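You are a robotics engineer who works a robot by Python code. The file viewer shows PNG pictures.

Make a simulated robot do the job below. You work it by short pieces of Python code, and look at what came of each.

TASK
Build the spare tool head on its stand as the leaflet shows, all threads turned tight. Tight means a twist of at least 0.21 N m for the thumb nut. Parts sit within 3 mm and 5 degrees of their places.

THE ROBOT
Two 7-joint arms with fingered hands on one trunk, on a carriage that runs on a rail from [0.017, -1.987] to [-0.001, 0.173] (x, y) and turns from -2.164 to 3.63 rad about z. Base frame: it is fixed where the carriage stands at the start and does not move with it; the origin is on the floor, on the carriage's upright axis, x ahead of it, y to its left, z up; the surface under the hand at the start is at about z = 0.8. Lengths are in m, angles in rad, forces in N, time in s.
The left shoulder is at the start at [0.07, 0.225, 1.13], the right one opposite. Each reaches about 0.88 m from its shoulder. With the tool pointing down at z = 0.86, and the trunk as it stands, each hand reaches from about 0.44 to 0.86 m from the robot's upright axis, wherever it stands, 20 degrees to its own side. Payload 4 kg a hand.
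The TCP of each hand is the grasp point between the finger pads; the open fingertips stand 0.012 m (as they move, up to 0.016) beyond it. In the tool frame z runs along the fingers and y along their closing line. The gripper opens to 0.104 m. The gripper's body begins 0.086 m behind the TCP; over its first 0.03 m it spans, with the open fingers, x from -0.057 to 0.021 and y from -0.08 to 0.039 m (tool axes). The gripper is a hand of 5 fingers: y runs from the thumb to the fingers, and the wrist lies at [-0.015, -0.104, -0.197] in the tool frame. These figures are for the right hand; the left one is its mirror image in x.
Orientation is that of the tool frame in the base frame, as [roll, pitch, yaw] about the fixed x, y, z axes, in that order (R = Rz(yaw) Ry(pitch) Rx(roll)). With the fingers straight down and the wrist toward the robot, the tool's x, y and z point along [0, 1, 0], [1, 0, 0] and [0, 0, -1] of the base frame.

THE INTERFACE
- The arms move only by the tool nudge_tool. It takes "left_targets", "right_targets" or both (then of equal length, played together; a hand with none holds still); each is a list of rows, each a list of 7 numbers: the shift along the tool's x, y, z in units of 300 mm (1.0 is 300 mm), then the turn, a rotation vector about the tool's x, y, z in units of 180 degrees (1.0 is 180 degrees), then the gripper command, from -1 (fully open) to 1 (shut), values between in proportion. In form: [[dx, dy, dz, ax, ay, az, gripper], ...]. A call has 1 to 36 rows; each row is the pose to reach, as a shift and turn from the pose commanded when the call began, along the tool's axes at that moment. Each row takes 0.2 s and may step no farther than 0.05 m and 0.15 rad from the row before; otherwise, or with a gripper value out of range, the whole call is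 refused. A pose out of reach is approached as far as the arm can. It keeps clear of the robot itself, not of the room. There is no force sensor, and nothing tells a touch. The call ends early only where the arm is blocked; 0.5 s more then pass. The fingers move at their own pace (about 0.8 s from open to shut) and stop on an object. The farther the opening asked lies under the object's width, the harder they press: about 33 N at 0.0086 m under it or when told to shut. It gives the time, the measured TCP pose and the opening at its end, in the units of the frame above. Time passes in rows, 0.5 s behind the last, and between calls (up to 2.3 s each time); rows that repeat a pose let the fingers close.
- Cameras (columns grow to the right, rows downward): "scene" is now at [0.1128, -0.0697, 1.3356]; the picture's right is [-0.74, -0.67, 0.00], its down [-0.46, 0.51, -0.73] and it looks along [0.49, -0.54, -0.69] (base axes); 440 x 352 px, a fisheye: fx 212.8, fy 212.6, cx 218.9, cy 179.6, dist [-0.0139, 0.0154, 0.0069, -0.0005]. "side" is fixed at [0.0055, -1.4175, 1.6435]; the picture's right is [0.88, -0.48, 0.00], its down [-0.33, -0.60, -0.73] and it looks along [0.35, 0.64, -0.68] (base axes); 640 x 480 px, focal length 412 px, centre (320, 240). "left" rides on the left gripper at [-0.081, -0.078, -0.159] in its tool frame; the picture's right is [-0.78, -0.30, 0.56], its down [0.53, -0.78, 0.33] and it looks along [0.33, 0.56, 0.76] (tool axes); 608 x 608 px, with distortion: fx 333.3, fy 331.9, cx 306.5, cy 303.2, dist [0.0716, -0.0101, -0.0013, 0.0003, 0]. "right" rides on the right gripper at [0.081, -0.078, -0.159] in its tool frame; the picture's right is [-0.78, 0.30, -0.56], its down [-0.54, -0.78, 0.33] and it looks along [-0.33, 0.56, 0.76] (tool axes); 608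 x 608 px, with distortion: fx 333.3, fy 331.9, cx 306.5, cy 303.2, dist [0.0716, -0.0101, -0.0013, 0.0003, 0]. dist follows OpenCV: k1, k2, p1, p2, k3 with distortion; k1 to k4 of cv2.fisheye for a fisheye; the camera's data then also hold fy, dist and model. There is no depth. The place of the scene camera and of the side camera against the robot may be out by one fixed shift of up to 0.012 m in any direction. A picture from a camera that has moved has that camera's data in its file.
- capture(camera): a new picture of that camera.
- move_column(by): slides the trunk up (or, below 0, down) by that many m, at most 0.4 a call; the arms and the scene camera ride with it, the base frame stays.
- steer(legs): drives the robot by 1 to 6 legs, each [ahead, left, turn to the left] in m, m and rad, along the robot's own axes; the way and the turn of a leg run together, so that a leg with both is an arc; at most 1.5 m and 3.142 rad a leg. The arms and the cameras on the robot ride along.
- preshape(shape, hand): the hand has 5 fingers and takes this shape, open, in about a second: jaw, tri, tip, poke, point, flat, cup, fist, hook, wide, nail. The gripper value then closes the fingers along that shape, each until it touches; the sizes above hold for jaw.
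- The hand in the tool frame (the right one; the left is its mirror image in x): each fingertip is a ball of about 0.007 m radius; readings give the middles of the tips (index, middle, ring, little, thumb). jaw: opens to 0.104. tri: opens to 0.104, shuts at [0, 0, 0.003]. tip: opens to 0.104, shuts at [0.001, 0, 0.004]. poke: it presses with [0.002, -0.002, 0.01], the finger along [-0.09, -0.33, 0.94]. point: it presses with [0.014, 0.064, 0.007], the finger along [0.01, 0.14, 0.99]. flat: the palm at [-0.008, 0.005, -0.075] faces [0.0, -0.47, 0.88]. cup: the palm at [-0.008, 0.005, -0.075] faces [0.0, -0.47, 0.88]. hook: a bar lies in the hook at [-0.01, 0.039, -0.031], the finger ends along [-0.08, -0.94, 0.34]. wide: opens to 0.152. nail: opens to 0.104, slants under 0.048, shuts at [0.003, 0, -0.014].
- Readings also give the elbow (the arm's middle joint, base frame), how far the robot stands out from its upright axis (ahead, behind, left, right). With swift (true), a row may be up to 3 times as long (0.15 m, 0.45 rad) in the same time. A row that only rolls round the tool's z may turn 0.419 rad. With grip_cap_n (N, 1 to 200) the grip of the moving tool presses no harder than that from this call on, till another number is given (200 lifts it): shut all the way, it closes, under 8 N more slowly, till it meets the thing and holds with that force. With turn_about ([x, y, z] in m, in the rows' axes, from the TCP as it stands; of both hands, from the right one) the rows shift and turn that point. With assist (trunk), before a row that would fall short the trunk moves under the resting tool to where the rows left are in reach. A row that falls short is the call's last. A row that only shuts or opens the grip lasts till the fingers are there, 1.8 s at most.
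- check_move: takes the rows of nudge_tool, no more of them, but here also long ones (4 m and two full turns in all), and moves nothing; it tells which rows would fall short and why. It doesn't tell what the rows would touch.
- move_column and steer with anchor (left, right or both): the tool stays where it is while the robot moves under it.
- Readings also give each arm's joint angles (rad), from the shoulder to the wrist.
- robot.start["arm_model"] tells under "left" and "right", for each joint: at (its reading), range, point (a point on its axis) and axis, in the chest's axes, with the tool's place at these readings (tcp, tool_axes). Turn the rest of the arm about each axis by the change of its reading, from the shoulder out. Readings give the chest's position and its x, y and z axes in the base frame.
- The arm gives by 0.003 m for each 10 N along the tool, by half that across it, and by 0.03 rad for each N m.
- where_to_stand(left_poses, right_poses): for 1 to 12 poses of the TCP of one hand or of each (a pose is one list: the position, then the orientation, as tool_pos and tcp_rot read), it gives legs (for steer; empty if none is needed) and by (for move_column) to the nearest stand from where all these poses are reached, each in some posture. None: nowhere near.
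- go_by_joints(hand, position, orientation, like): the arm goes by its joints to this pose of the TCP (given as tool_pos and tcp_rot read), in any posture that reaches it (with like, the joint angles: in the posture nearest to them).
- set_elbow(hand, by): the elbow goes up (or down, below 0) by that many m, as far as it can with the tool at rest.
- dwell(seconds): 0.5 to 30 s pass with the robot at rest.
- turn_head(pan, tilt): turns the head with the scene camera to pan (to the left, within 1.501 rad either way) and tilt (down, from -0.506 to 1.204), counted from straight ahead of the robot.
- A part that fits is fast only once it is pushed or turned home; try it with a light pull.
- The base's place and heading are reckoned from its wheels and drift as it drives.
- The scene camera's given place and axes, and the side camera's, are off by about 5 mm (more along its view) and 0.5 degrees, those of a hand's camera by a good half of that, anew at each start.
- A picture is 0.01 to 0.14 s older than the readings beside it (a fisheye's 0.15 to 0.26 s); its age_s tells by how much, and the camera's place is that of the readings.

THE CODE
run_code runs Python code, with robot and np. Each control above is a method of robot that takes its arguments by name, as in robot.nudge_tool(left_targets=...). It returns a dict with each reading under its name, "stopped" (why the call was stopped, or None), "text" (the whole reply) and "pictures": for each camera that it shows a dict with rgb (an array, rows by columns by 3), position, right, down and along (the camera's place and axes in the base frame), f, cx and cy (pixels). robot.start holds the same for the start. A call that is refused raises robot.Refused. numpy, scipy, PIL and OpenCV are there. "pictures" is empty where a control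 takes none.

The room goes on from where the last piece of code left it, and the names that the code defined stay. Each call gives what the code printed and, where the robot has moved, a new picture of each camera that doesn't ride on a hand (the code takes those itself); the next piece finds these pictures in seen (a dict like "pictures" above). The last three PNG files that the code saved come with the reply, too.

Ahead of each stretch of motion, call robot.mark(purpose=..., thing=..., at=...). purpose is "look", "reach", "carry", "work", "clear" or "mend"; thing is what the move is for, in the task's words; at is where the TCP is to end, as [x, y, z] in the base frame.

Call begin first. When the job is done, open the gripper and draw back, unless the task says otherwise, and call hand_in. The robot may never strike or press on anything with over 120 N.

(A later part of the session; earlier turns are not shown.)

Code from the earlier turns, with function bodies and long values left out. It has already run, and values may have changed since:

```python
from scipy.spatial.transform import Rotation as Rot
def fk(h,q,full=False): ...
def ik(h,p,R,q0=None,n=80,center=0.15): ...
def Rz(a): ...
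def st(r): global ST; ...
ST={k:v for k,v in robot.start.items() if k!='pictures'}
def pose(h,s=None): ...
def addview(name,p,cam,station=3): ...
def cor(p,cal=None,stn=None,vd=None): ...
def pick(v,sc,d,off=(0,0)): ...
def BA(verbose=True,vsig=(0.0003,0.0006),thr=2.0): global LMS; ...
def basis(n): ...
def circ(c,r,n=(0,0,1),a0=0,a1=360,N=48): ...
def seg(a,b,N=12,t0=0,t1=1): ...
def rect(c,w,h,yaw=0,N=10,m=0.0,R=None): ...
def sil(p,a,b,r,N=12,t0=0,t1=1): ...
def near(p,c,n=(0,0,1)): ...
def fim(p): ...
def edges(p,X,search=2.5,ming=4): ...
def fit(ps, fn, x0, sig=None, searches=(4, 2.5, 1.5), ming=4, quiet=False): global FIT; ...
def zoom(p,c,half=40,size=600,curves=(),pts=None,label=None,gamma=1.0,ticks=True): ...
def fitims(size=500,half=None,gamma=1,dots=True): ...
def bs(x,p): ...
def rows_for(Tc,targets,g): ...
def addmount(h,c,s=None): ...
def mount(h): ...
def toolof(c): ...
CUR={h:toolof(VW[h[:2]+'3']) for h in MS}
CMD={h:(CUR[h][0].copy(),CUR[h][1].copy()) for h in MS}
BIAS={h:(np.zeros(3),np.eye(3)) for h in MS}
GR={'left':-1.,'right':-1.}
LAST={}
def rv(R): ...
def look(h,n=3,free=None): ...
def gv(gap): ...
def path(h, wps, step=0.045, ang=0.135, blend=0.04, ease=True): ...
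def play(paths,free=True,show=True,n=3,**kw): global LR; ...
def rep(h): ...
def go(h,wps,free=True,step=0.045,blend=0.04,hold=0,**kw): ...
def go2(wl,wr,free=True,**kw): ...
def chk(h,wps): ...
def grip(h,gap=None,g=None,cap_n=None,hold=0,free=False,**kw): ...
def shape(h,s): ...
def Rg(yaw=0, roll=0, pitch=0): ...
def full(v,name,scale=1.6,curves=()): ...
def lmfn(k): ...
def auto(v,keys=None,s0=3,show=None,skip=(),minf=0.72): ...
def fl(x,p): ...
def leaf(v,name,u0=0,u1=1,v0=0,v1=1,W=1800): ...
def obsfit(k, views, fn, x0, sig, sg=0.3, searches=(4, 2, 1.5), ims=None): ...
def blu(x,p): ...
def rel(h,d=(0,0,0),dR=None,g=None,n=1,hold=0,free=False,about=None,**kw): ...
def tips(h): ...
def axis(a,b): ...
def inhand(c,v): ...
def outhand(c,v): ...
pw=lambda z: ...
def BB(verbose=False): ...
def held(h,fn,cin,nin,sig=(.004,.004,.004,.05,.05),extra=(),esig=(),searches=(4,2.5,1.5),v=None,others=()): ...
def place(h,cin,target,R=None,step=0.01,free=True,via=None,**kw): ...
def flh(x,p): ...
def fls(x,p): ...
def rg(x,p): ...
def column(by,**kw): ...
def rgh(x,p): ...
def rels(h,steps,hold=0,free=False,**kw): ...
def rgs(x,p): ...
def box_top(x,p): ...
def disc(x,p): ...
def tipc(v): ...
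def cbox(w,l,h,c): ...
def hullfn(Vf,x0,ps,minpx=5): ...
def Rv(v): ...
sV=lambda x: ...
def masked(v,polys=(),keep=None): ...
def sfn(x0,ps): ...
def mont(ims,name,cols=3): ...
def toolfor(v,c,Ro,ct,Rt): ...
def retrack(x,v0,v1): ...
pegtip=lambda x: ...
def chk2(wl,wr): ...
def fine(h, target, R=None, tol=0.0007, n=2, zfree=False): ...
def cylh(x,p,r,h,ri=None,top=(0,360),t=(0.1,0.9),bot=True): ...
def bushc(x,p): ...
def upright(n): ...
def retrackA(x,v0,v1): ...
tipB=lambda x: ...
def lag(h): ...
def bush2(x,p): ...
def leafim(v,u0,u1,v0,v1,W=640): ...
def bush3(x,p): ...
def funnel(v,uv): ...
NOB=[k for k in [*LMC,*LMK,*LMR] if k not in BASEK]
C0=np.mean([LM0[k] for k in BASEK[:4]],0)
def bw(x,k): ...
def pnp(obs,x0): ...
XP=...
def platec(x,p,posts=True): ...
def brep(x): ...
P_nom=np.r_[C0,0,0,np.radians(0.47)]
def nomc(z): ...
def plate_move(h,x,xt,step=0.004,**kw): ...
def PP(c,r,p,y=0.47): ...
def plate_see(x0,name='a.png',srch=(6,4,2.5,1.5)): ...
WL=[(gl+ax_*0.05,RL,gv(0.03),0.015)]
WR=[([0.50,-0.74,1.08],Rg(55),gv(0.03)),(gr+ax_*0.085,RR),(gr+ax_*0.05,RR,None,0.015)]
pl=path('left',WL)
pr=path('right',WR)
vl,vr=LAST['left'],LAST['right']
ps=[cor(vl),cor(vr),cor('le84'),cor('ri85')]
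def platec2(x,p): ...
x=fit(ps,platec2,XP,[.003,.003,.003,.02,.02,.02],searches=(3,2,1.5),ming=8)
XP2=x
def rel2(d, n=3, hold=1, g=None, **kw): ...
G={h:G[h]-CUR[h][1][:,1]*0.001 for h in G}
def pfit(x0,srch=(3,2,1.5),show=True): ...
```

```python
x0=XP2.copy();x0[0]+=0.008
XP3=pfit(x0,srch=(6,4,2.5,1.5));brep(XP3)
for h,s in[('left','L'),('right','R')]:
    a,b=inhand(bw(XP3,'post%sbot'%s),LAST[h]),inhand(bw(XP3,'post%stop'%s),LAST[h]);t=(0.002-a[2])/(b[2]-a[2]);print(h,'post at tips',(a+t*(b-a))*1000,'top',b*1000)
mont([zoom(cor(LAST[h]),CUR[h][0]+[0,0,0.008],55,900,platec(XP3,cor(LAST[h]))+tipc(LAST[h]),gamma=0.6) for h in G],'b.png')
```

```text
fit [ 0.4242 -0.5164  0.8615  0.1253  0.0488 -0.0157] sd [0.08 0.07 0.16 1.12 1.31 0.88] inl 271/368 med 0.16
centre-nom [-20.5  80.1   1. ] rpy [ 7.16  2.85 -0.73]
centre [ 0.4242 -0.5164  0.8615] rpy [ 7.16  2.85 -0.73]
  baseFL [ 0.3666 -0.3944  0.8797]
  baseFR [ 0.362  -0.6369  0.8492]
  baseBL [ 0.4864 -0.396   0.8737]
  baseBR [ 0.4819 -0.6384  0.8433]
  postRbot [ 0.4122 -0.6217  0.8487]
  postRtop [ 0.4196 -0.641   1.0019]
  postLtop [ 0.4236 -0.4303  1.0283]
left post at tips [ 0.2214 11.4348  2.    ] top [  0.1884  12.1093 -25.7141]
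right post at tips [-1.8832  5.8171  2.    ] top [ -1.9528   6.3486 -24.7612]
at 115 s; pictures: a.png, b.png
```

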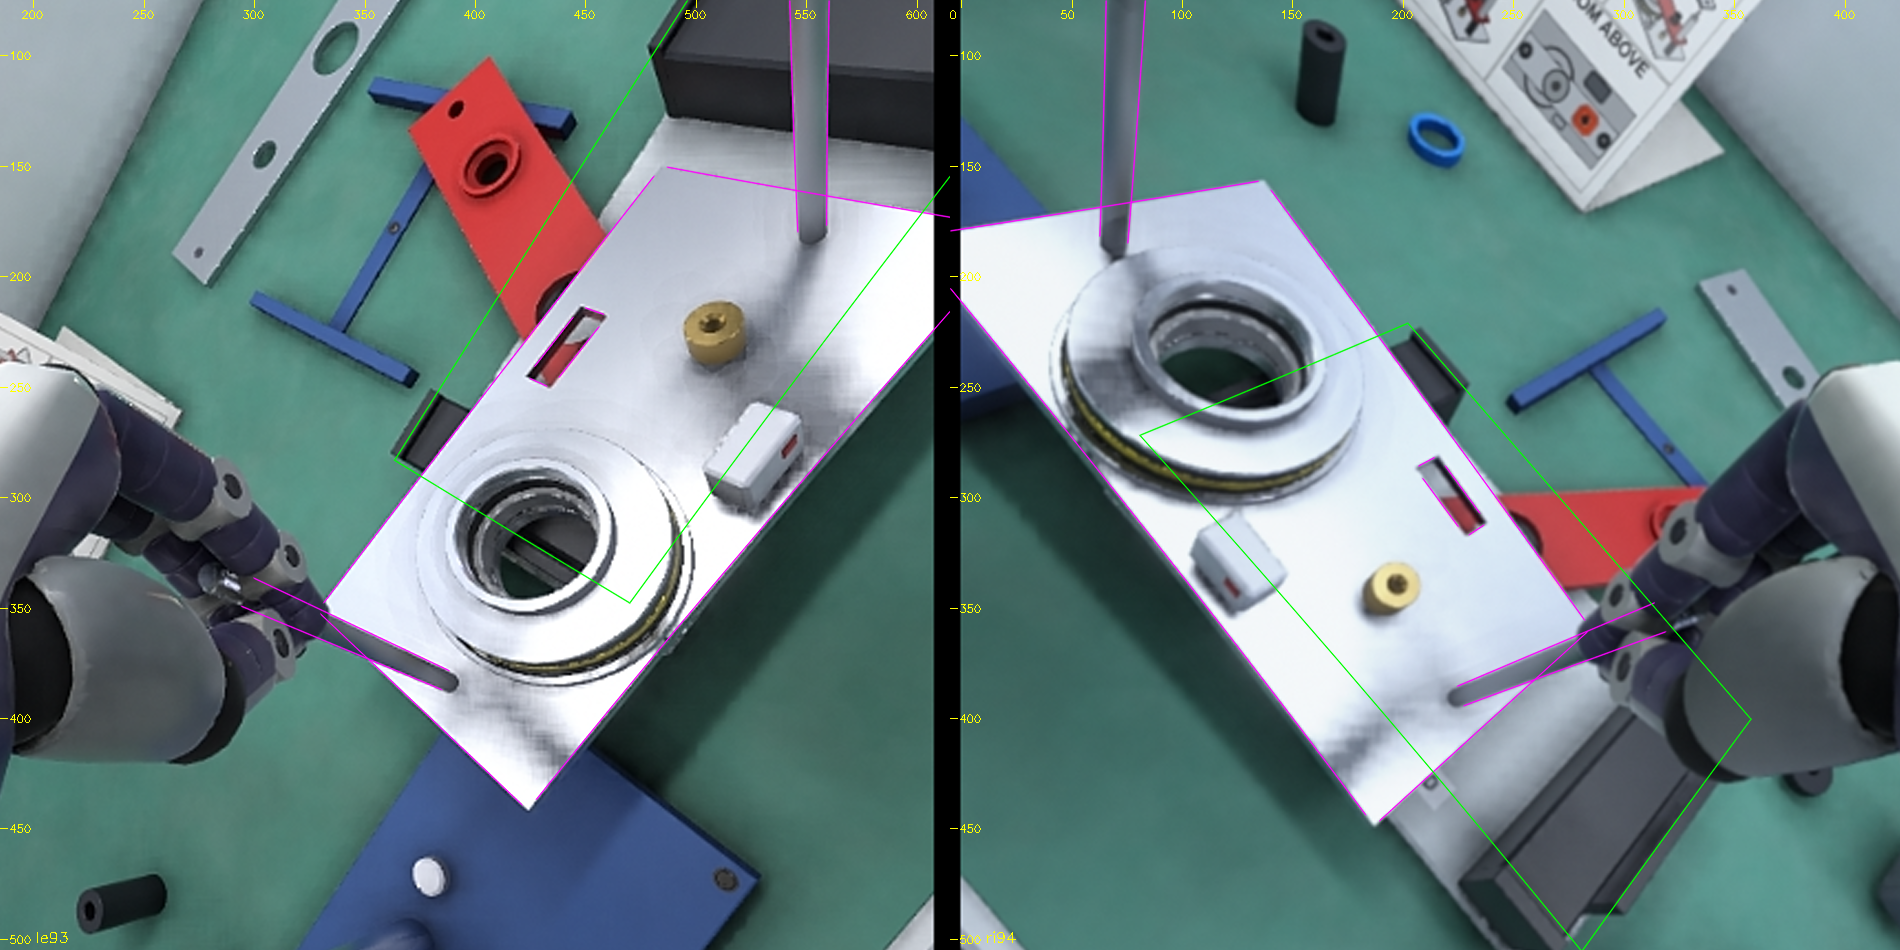

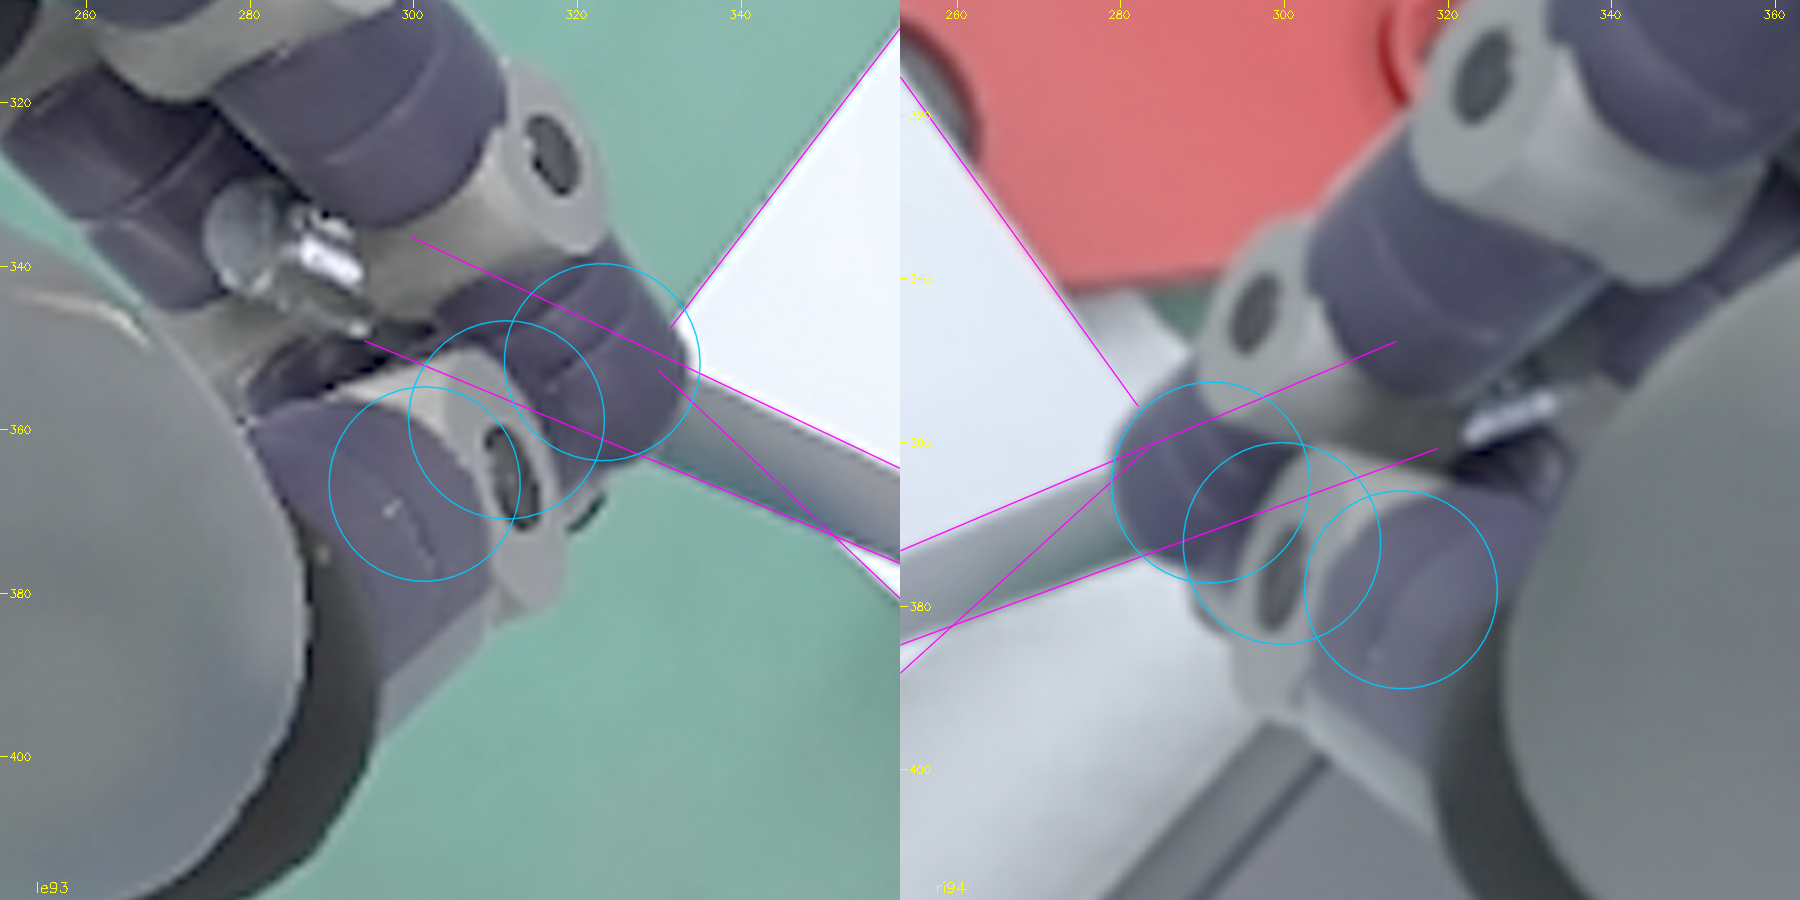

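```python
def plate2(x,xt,step=0.004,**kw):
    d={};n=1
    for h in G:
        tp,tR=toolfor(LAST[h],x[:3],Rv(x[3:6]),xt[:3],Rv(xt[3:6]));p,R=CUR[h];d[h]=(tp-p,tR@R.T)
        n=max(n,int(max(np.linalg.norm(tp-p)/step,np.linalg.norm(rv(tR@R.T))/1.2))+1)
    return rel2(d,n=n,**kw)
xt=PP([0.430,-0.518,0.876],0,0)
plate2(XP3,xt)
for h in G: print(tips(h))
XP4=pfit(xt,srch=(8,5,3,1.5))
```

```text
left le95 t 117.7 p [ 0.4086 -0.4098  1.0064] rot [ -0.08  -1.4  -23.67] meas-cmd [2.  0.5 3.7] [ 0.44  0.04 -0.3 ] gap 0.0 chest z 1.3159
right ri96 t 117.7 p [ 0.4149 -0.6223  1.0063] rot [ 0.31 -1.34 26.68] meas-cmd [-0.1  0.1 -1.2] [0.25 0.19 0.06] gap 0.0 chest z 1.3159
[[-0.0081  0.0046  0.0018]
 [ 0.01    0.0032  0.0026]
 [-0.0009  0.0026 -0.0002]]
[[ 0.0063 -0.0041  0.0013]
 [-0.0101 -0.0079 -0.0027]
 [-0.0004  0.0073 -0.003 ]]
fit [ 0.4274 -0.5171  0.8694 -0.0104 -0.0057  0.004 ] sd [0.13 0.14 0.36 1.85 2.26 1.39] inl 84/368 med 0.25
centre-nom [-17.3  79.4   8.9] rpy [-0.6  -0.33  0.23]
at 118 s; pictures: scene, side, a.png
```

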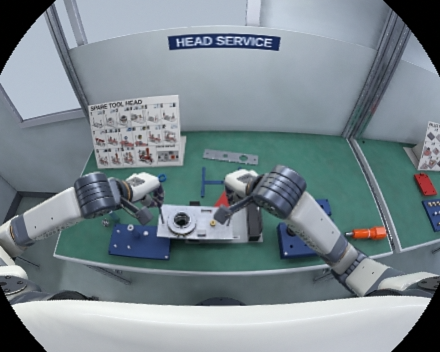

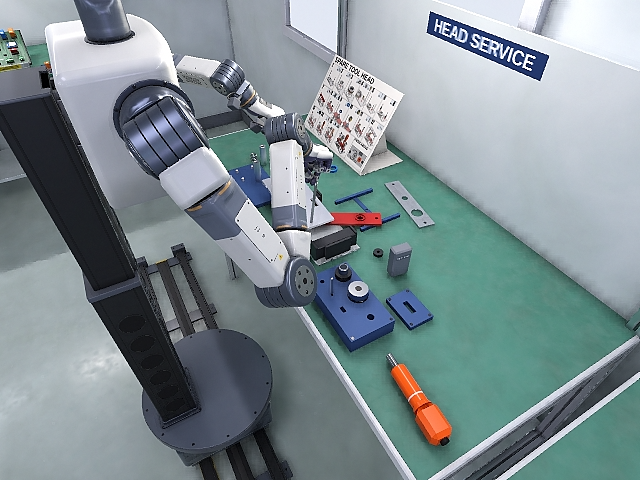

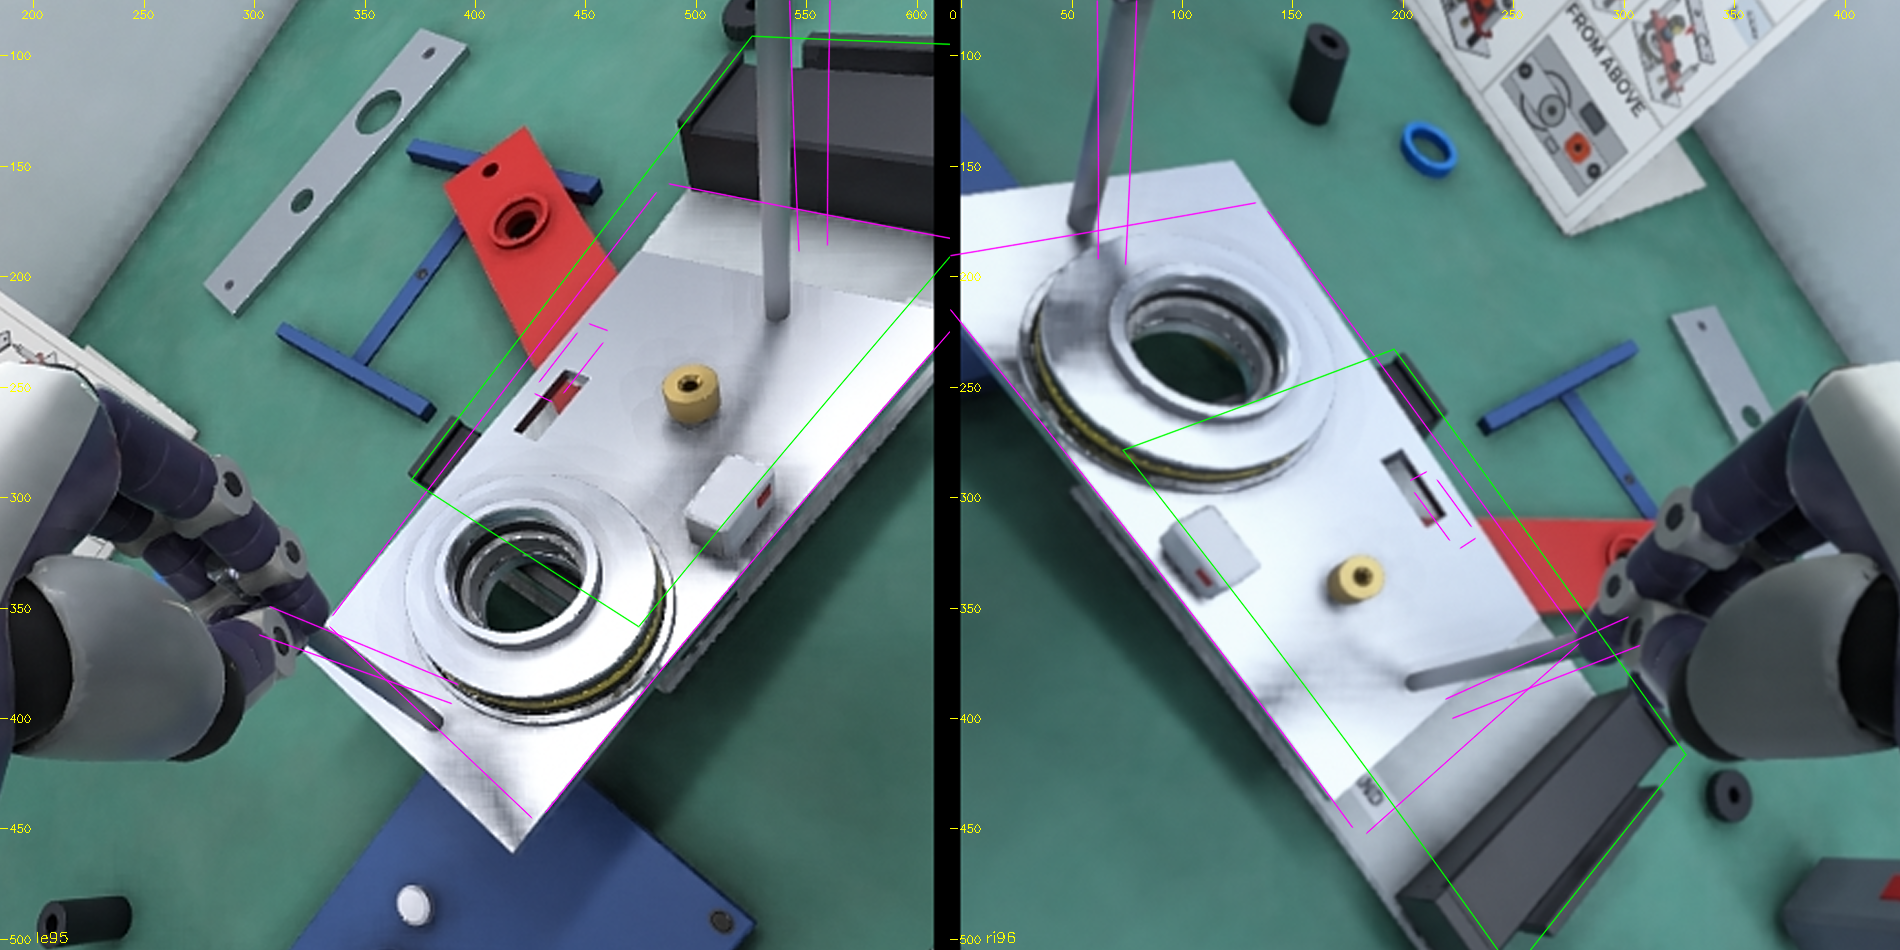

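```python
pl_,pr_=cor(LAST['left']),cor(LAST['right'])
x=pnp([(pl_,'baseFL',[417.2,460.7]),(pl_,'baseBR',[477,189]),(pl_,'postLbot',[381,401]),(pl_,'postRbot',[536.7,217]),(pl_,'slot',[434.4,257.9]),(pr_,'baseBL',[123.1,147.9]),(pr_,'baseFR',[169.7,436.7]),(pr_,'postRbot',[204.6,383.7]),(pr_,'slot',[204.6,296.4])],XP3)
XP4=pfit(x);brep(XP4)
def posts_in(x):
    for h,s in[('left','L'),('right','R')]:
        a,b=inhand(bw(x,'post%sbot'%s),LAST[h]),inhand(bw(x,'post%stop'%s),LAST[h]);t=(0.002-a[2])/(b[2]-a[2]);print(h,'post at tips',(a+t*(b-a))*1000,'top',b*1000)
posts_in(XP4)
mont([zoom(cor(LAST[h]),CUR[h][0]+[0,0,0.008],55,900,platec(XP4,cor(LAST[h]))+tipc(LAST[h]),gamma=0.6) for h in G],'b.png')
```

```text
[-1.1  0.1 -2.5 -0.1  0.4  0.4  0.2  0.1  0.5  0.5  0.2  0.1 -0.3  1.6  0.3  0.6  0.3  0.2]
fit [ 0.4279 -0.5026  0.8634  0.1234  0.0451  0.0358] sd [0.08 0.07 0.16 0.96 1.28 0.81] inl 292/368 med 0.15
centre-nom [-16.8  93.9   2.9] rpy [7.12 2.45 2.21]
centre [ 0.4279 -0.5026  0.8634] rpy [7.12 2.45 2.21]
  baseFL [ 0.364  -0.3837  0.8811]
  baseFR [ 0.3721 -0.6261  0.8508]
  baseBL [ 0.4838 -0.3791  0.8759]
  baseBR [ 0.4919 -0.6215  0.8457]
  postRbot [ 0.4215 -0.6083  0.8507]
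  postRtop [ 0.4287 -0.6272  1.0038]
  postLtop [ 0.4217 -0.4165  1.0301]
left post at tips [ 1.5253 12.3205  2.    ] top [ -0.8922  15.3071 -23.3415]
right post at tips [-10.7077  10.1368   2.    ] top [-10.6284  10.1302   2.6297]
at 118 s; pictures: a.png, b.png
```

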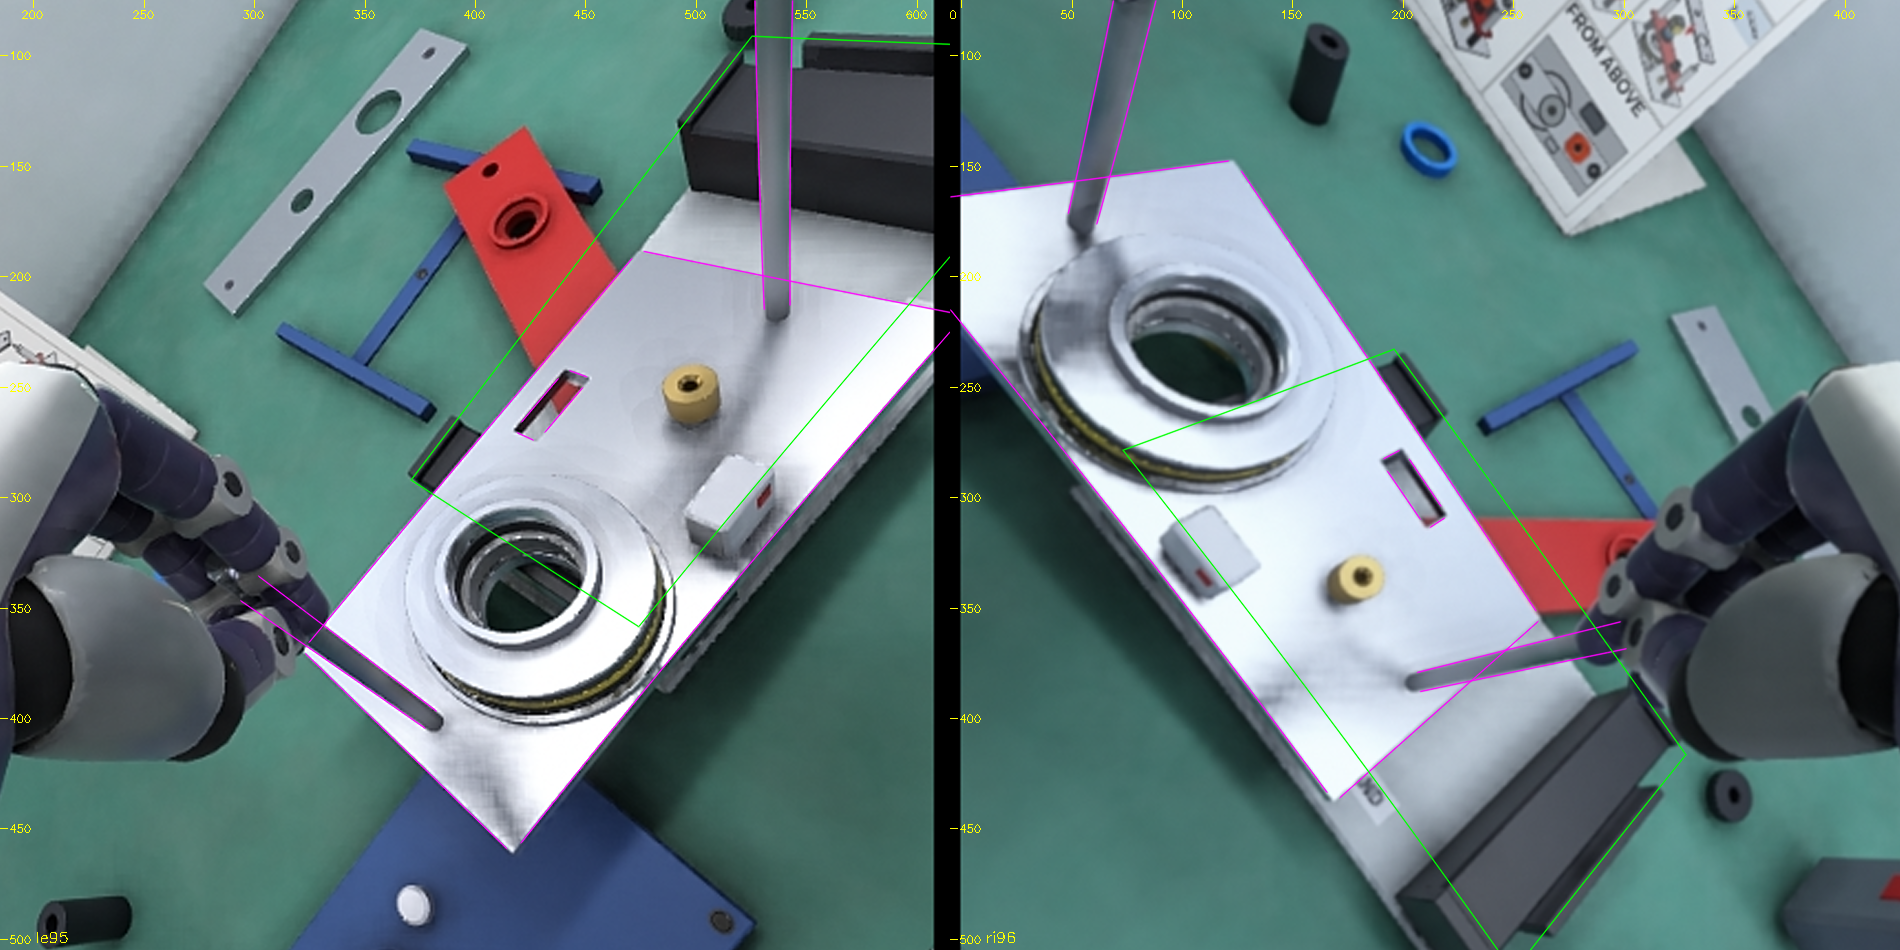

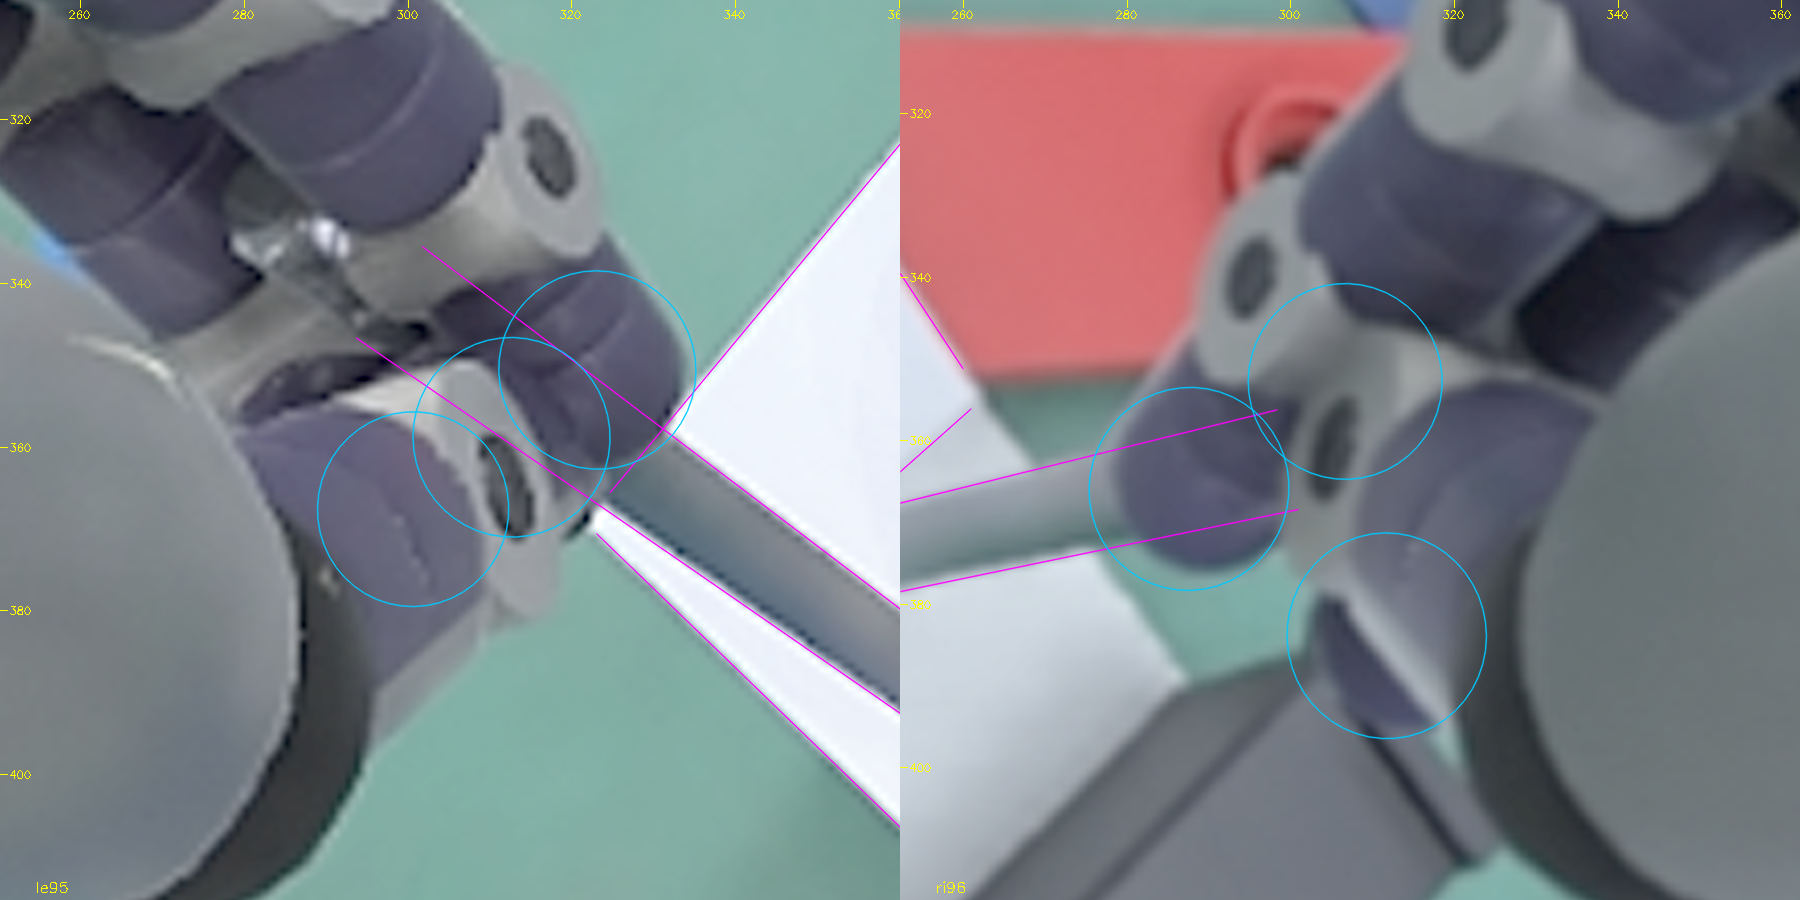

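```python
rels('right',[([0,0,0.03],3),([0,0,0.01],2,gv(0.04))],show=False)
rels('left',[([0,0,0],3,gv(0.016)),([0,0,0],5,gv(0.05))],hold=1);print(tips('left'));look('right')
XP5=pfit(XP4,srch=(8,5,3,1.5));posts_in(XP5)
```

```text
left le98 t 123.2 p [ 0.4085 -0.4083  1.0049] rot [  0.26  -1.12 -23.52] meas-cmd [1.8 2.  2.2] [ 0.86  0.16 -0.14] gap 0.0524 chest z 1.3159
[[-0.0094  0.0347  0.0039]
 [ 0.0089  0.0347  0.0036]
 [ 0.0002 -0.0331  0.0026]]
fit [ 0.428  -0.5057  0.8653  0.12    0.0339  0.0002] sd [0.27 0.16 0.52 2.55 2.89 3.02] inl 59/368 med 0.48
centre-nom [-16.8  90.8   4.8] rpy [6.88 1.94 0.13]
left post at tips [-0.8711 15.6082  2.    ] top [ -3.5026  18.4257 -26.4318]
right post at tips [-14.7014   4.6288   2.    ] top [-9.9693  4.703  41.4124]
at 123 s; pictures: scene, side, a.png
```

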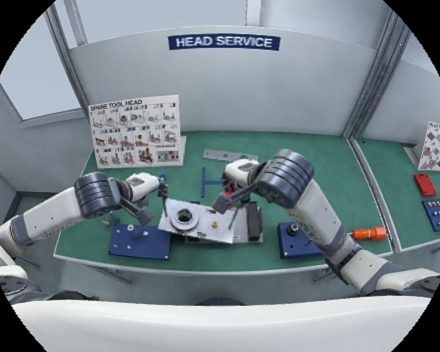

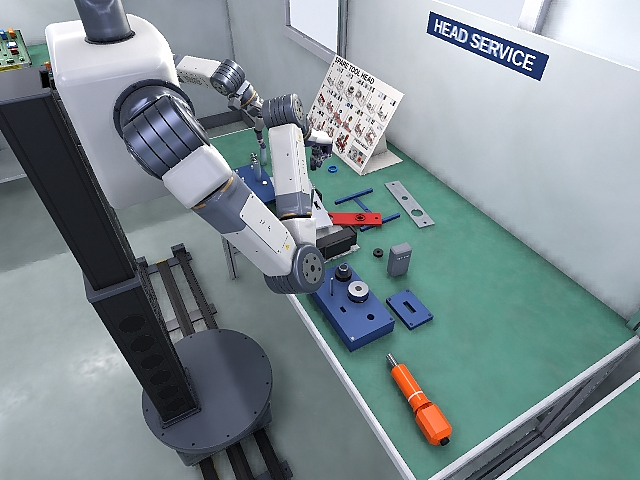

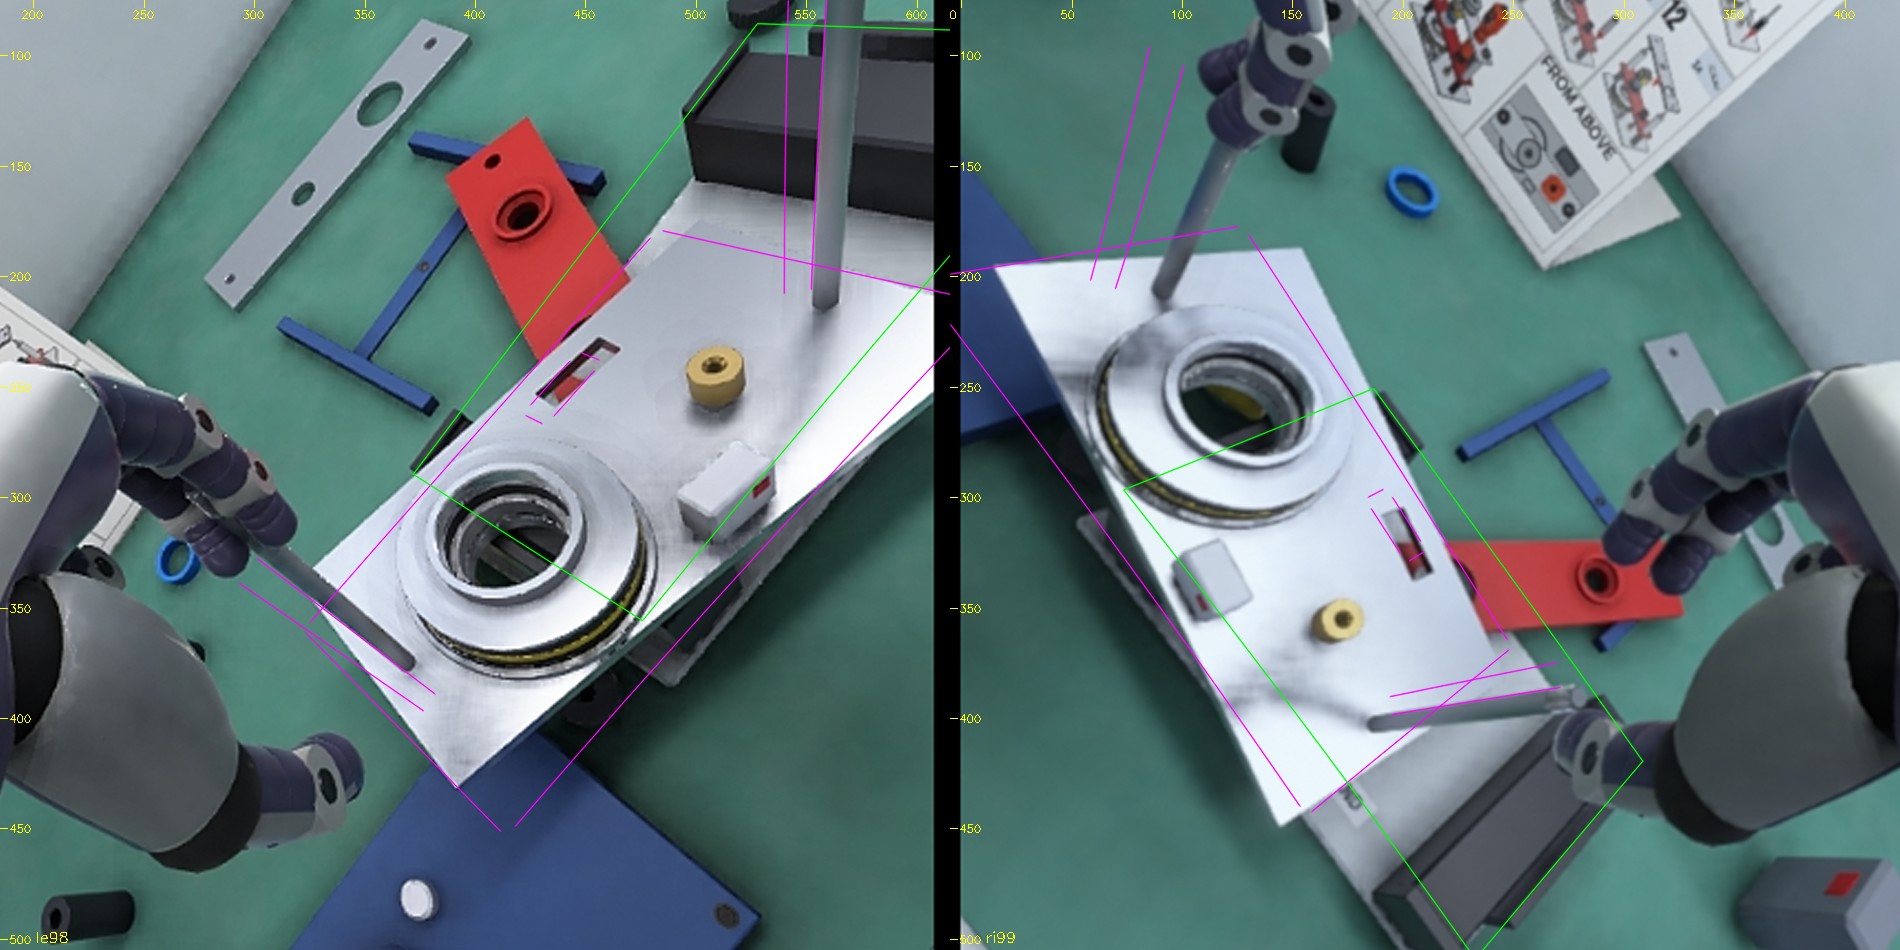

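```python
pl_,pr_=cor(LAST['left']),cor(LAST['right'])
x=pnp([(pl_,'baseFL',[391.4,431.3]),(pl_,'baseBR',[501.9,175.5]),(pl_,'postLbot',[369.2,373.8]),(pl_,'postRbot',[558.5,210.8]),(pl_,'slot',[446.7,243.4]),(pr_,'baseBL',[153.9,187.7]),(pr_,'baseFL',[15.8,195.4]),(pr_,'baseFR',[145.7,448.5]),(pr_,'postRbot',[187.8,402.3]),(pr_,'slot',[202.3,321.3])],XP4)
XP5=pfit(x);brep(XP5);posts_in(XP5)
mont([zoom(cor(LAST['left']),[285,315],45,900,platec(XP5,cor(LAST['left']))+tipc(LAST['left']),gamma=0.6),zoom(cor(LAST['right']),[135,115],45,900,platec(XP5,cor(LAST['right'])),gamma=0.6)],'b.png')
```

```text
[-0.3 -0.7 -0.5 -0.6  0.5  0.4 -0.6  0.5 -0.1  0.  -0.   0.3 -0.3 -0.4 -0.2  0.7  0.   0.3 -0.1  0.3]
fit [ 0.4344 -0.5113  0.862   0.1296  0.0528 -0.1304] sd [0.09 0.06 0.19 1.13 1.33 0.93] inl 306/368 med 0.14
centre-nom [-10.4  85.2   1.6] rpy [ 7.21  3.49 -7.26]
centre [ 0.4344 -0.5113  0.862 ] rpy [ 7.21  3.49 -7.26]
  baseFL [ 0.3912 -0.3836  0.881 ]
  baseFR [ 0.3587 -0.6239  0.8504]
  baseBL [ 0.51   -0.3987  0.8737]
  baseBR [ 0.4775 -0.639   0.8431]
  postRbot [ 0.4103 -0.6144  0.8493]
  postRtop [ 0.4172 -0.6349  1.0023]
  postLtop [ 0.4454 -0.4261  1.0289]
left post at tips [ 1.081  38.5579  2.    ] top [ -1.4505  41.431  -23.2538]
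right post at tips [-17.9024  -2.9511   2.    ] top [-12.0253  -3.0196  45.1505]
at 123 s; pictures: a.png, b.png
```

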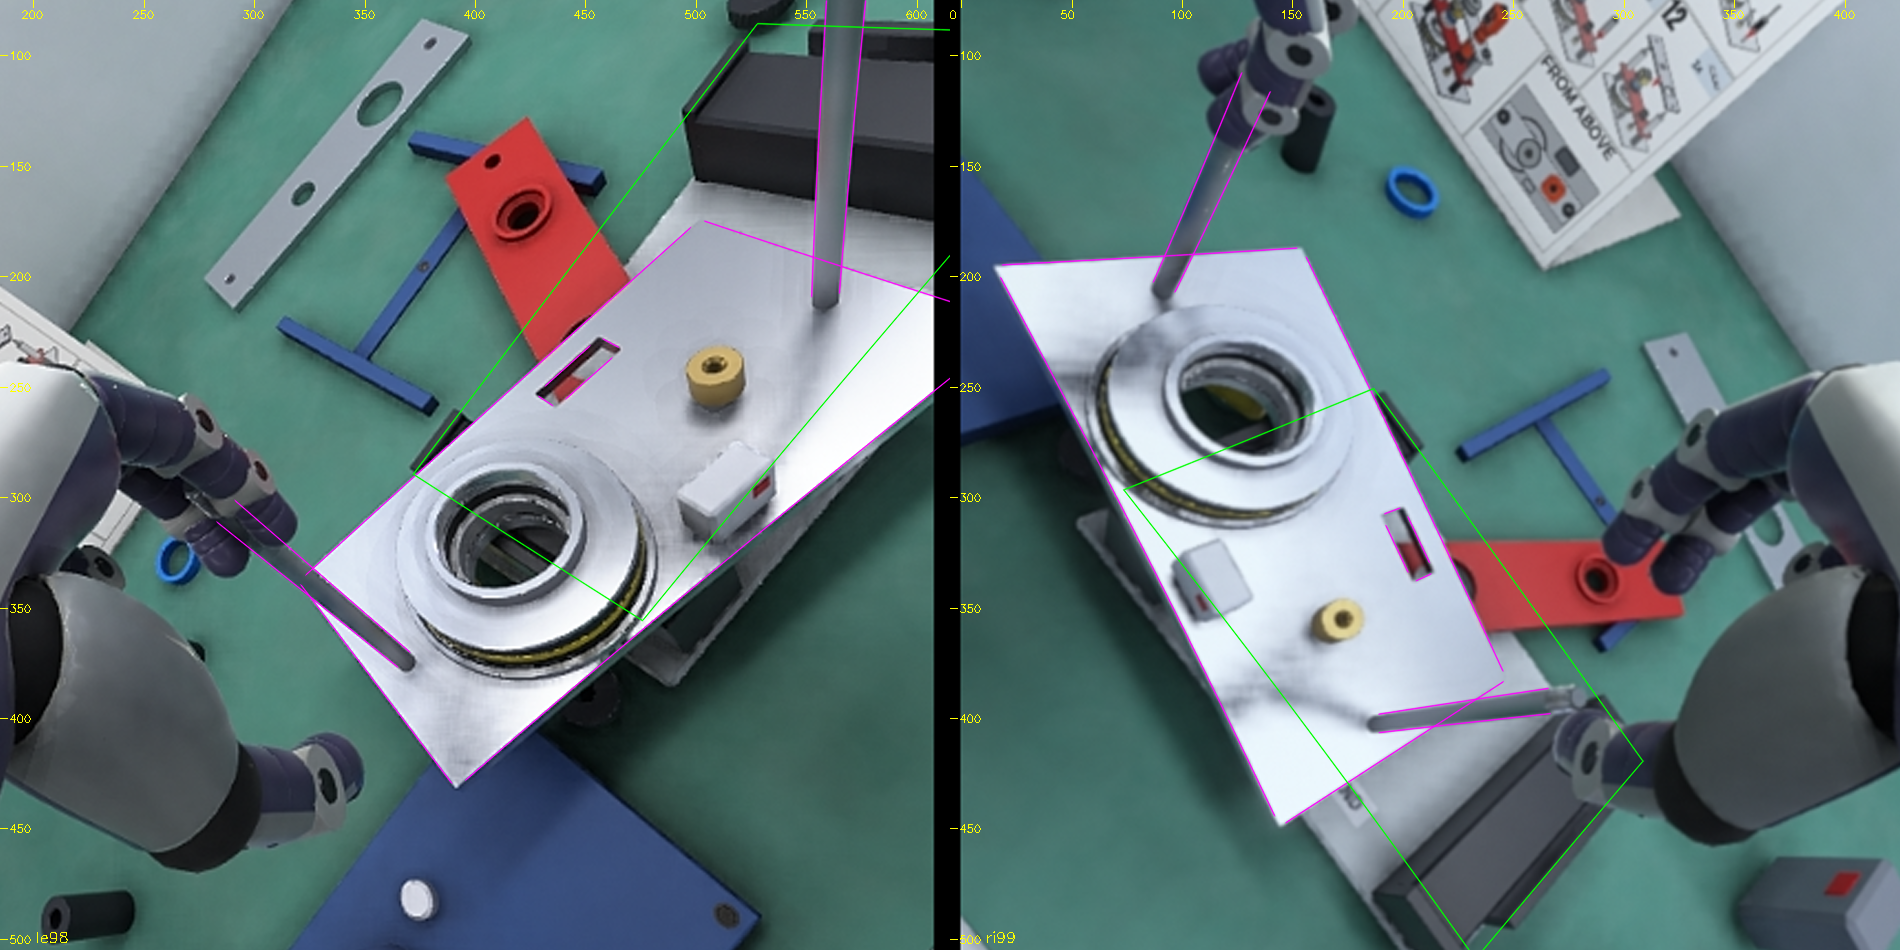

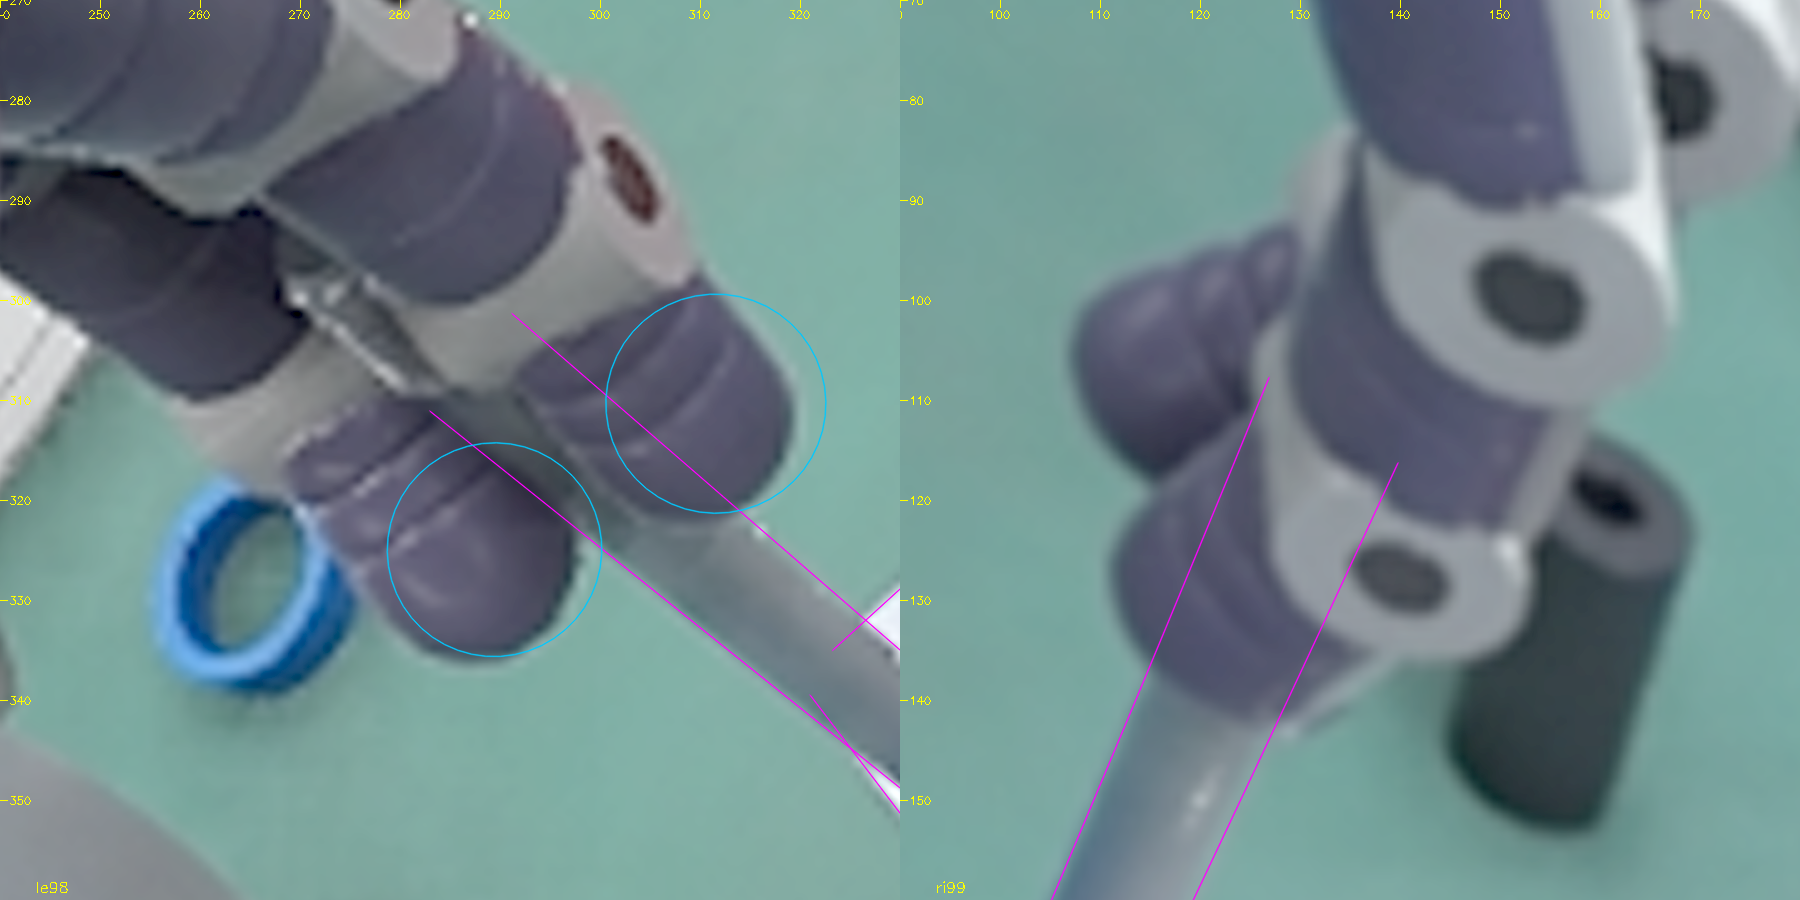

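```python
Qt=Rv(XP5[3:6]);hR=0.105
RR=Qt@Rg(8,55,2);gr=bw(XP5,[-0.01,-0.1062,hR])-RR[:,2]*0.003
pre=gr+np.array([0,-0.045,0.008])
WR=[([0.415,-0.68,1.04],Rg(20,25)),(pre,RR,gv(0.035),0.025)]
fin=toolfor if False else None
Rf=Rz(0.47)@Rg(8,55,2);gf=bw(P_nom,[-0.01,-0.1062,hR])
chk('right',WR+[(gr,RR),(gr+[0,0,0.03],Rf),(gf+[0,0,0.012],Rf),(gf,Rf)])
ch=np.array(ST['chest position']);q=np.array(ST['right_joint angles'])
for p_,R_ in [(pre,RR),(gr,RR),(gf,Rf)]:
    q,e,mg=ik('right',p_-ch,R_,q);print(q,e,mg,fk('right',q,True)[2][[3,5]]+ch)
```

```text
every row is in reach
[-0.2626  0.5373 -0.233   2.1062  1.0946 -0.641   0.5721] 1.7662915599138652e-16 0.40702798324718437 [[ 0.0172 -0.9874  1.0264]
 [ 0.3092 -0.856   1.043 ]]
[-0.2076  0.4787 -0.3656  2.0914  0.8956 -0.6082  0.707 ] 4.972529242690699e-16 0.4219049749437165 [[ 0.0303 -0.9676  1.0135]
 [ 0.3092 -0.811   1.035 ]]
[-0.0636  0.7891 -0.3871  2.0429  1.256  -0.5933  0.507 ] 1.7512405458335205e-16 0.47032777766488687 [[ 0.0778 -1.0533  1.0703]
 [ 0.3502 -0.8844  1.0642]]
at 123 s; pictures: scene, side
```

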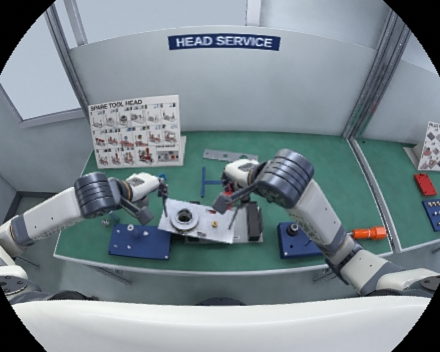

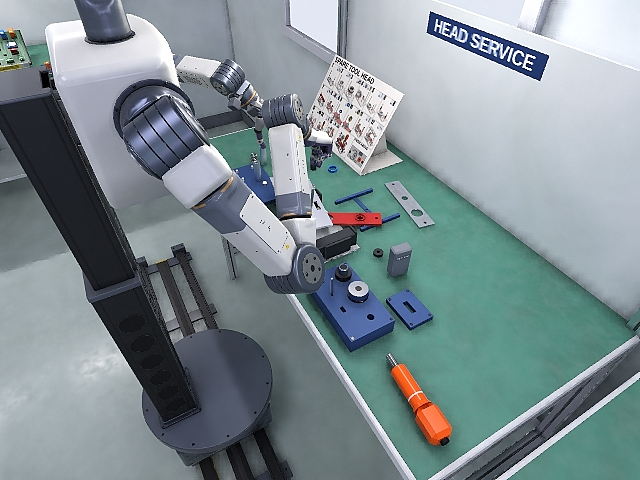

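```python
go('right',WR,hold=1,free=False);vr=LAST['right'];print(auto(vr,NOB));BB()
x=fit([cor(vr),cor(LAST['left'])],platec,XP5,[.003,.003,.003,.02,.02,.02],searches=(3,2,1.5),ming=8);XP5=x
gr=bw(XP5,[-0.01,-0.1062,hR])-RR[:,2]*0.003
go('right',[(gr,RR,None,0.01)],hold=1,free=False);fine('right',gr,tol=0.0012,n=1);vr=LAST['right']
posts_in(XP5)
mont([zoom(cor(vr),[304,304],304,950,platec(XP5,cor(vr))+tipc(vr)),zoom(cor(vr),CUR['right'][0],70,950,platec(XP5,cor(vr))+tipc(vr))],'a.png')
```

```text
right ri100 t 125.8 p [ 0.414  -0.6761  0.9628] rot [62.7   1.78 -1.45] meas-cmd [-0.8 -0.1  0.1] [ 0.14  0.24 -0.36] gap 0.0346 chest z 1.316
['greyholeL', 'greymid', 'greybig', 'greyholeR', 'pegFR']
fit [ 0.4345 -0.5113  0.8595  0.1296  0.0512 -0.1297] sd [0.11 0.08 0.21 1.34 1.55 1.21] inl 191/368 med 0.24
right ri101 t 127.2 p [ 0.4152 -0.6306  0.9532] rot [62.57  1.69 -1.35] meas-cmd [0.3 0.5 1.1] [ 0.01  0.15 -0.25] gap 0.0346 chest z 1.3146
left post at tips [ 0.7348 38.6721  2.    ] top [ -1.5536  41.2219 -20.717 ]
right post at tips [ 0.3387 -0.0667  2.    ] top [ 39.3799   0.7123 -25.2945]
at 127 s; pictures: scene, side, a.png
```

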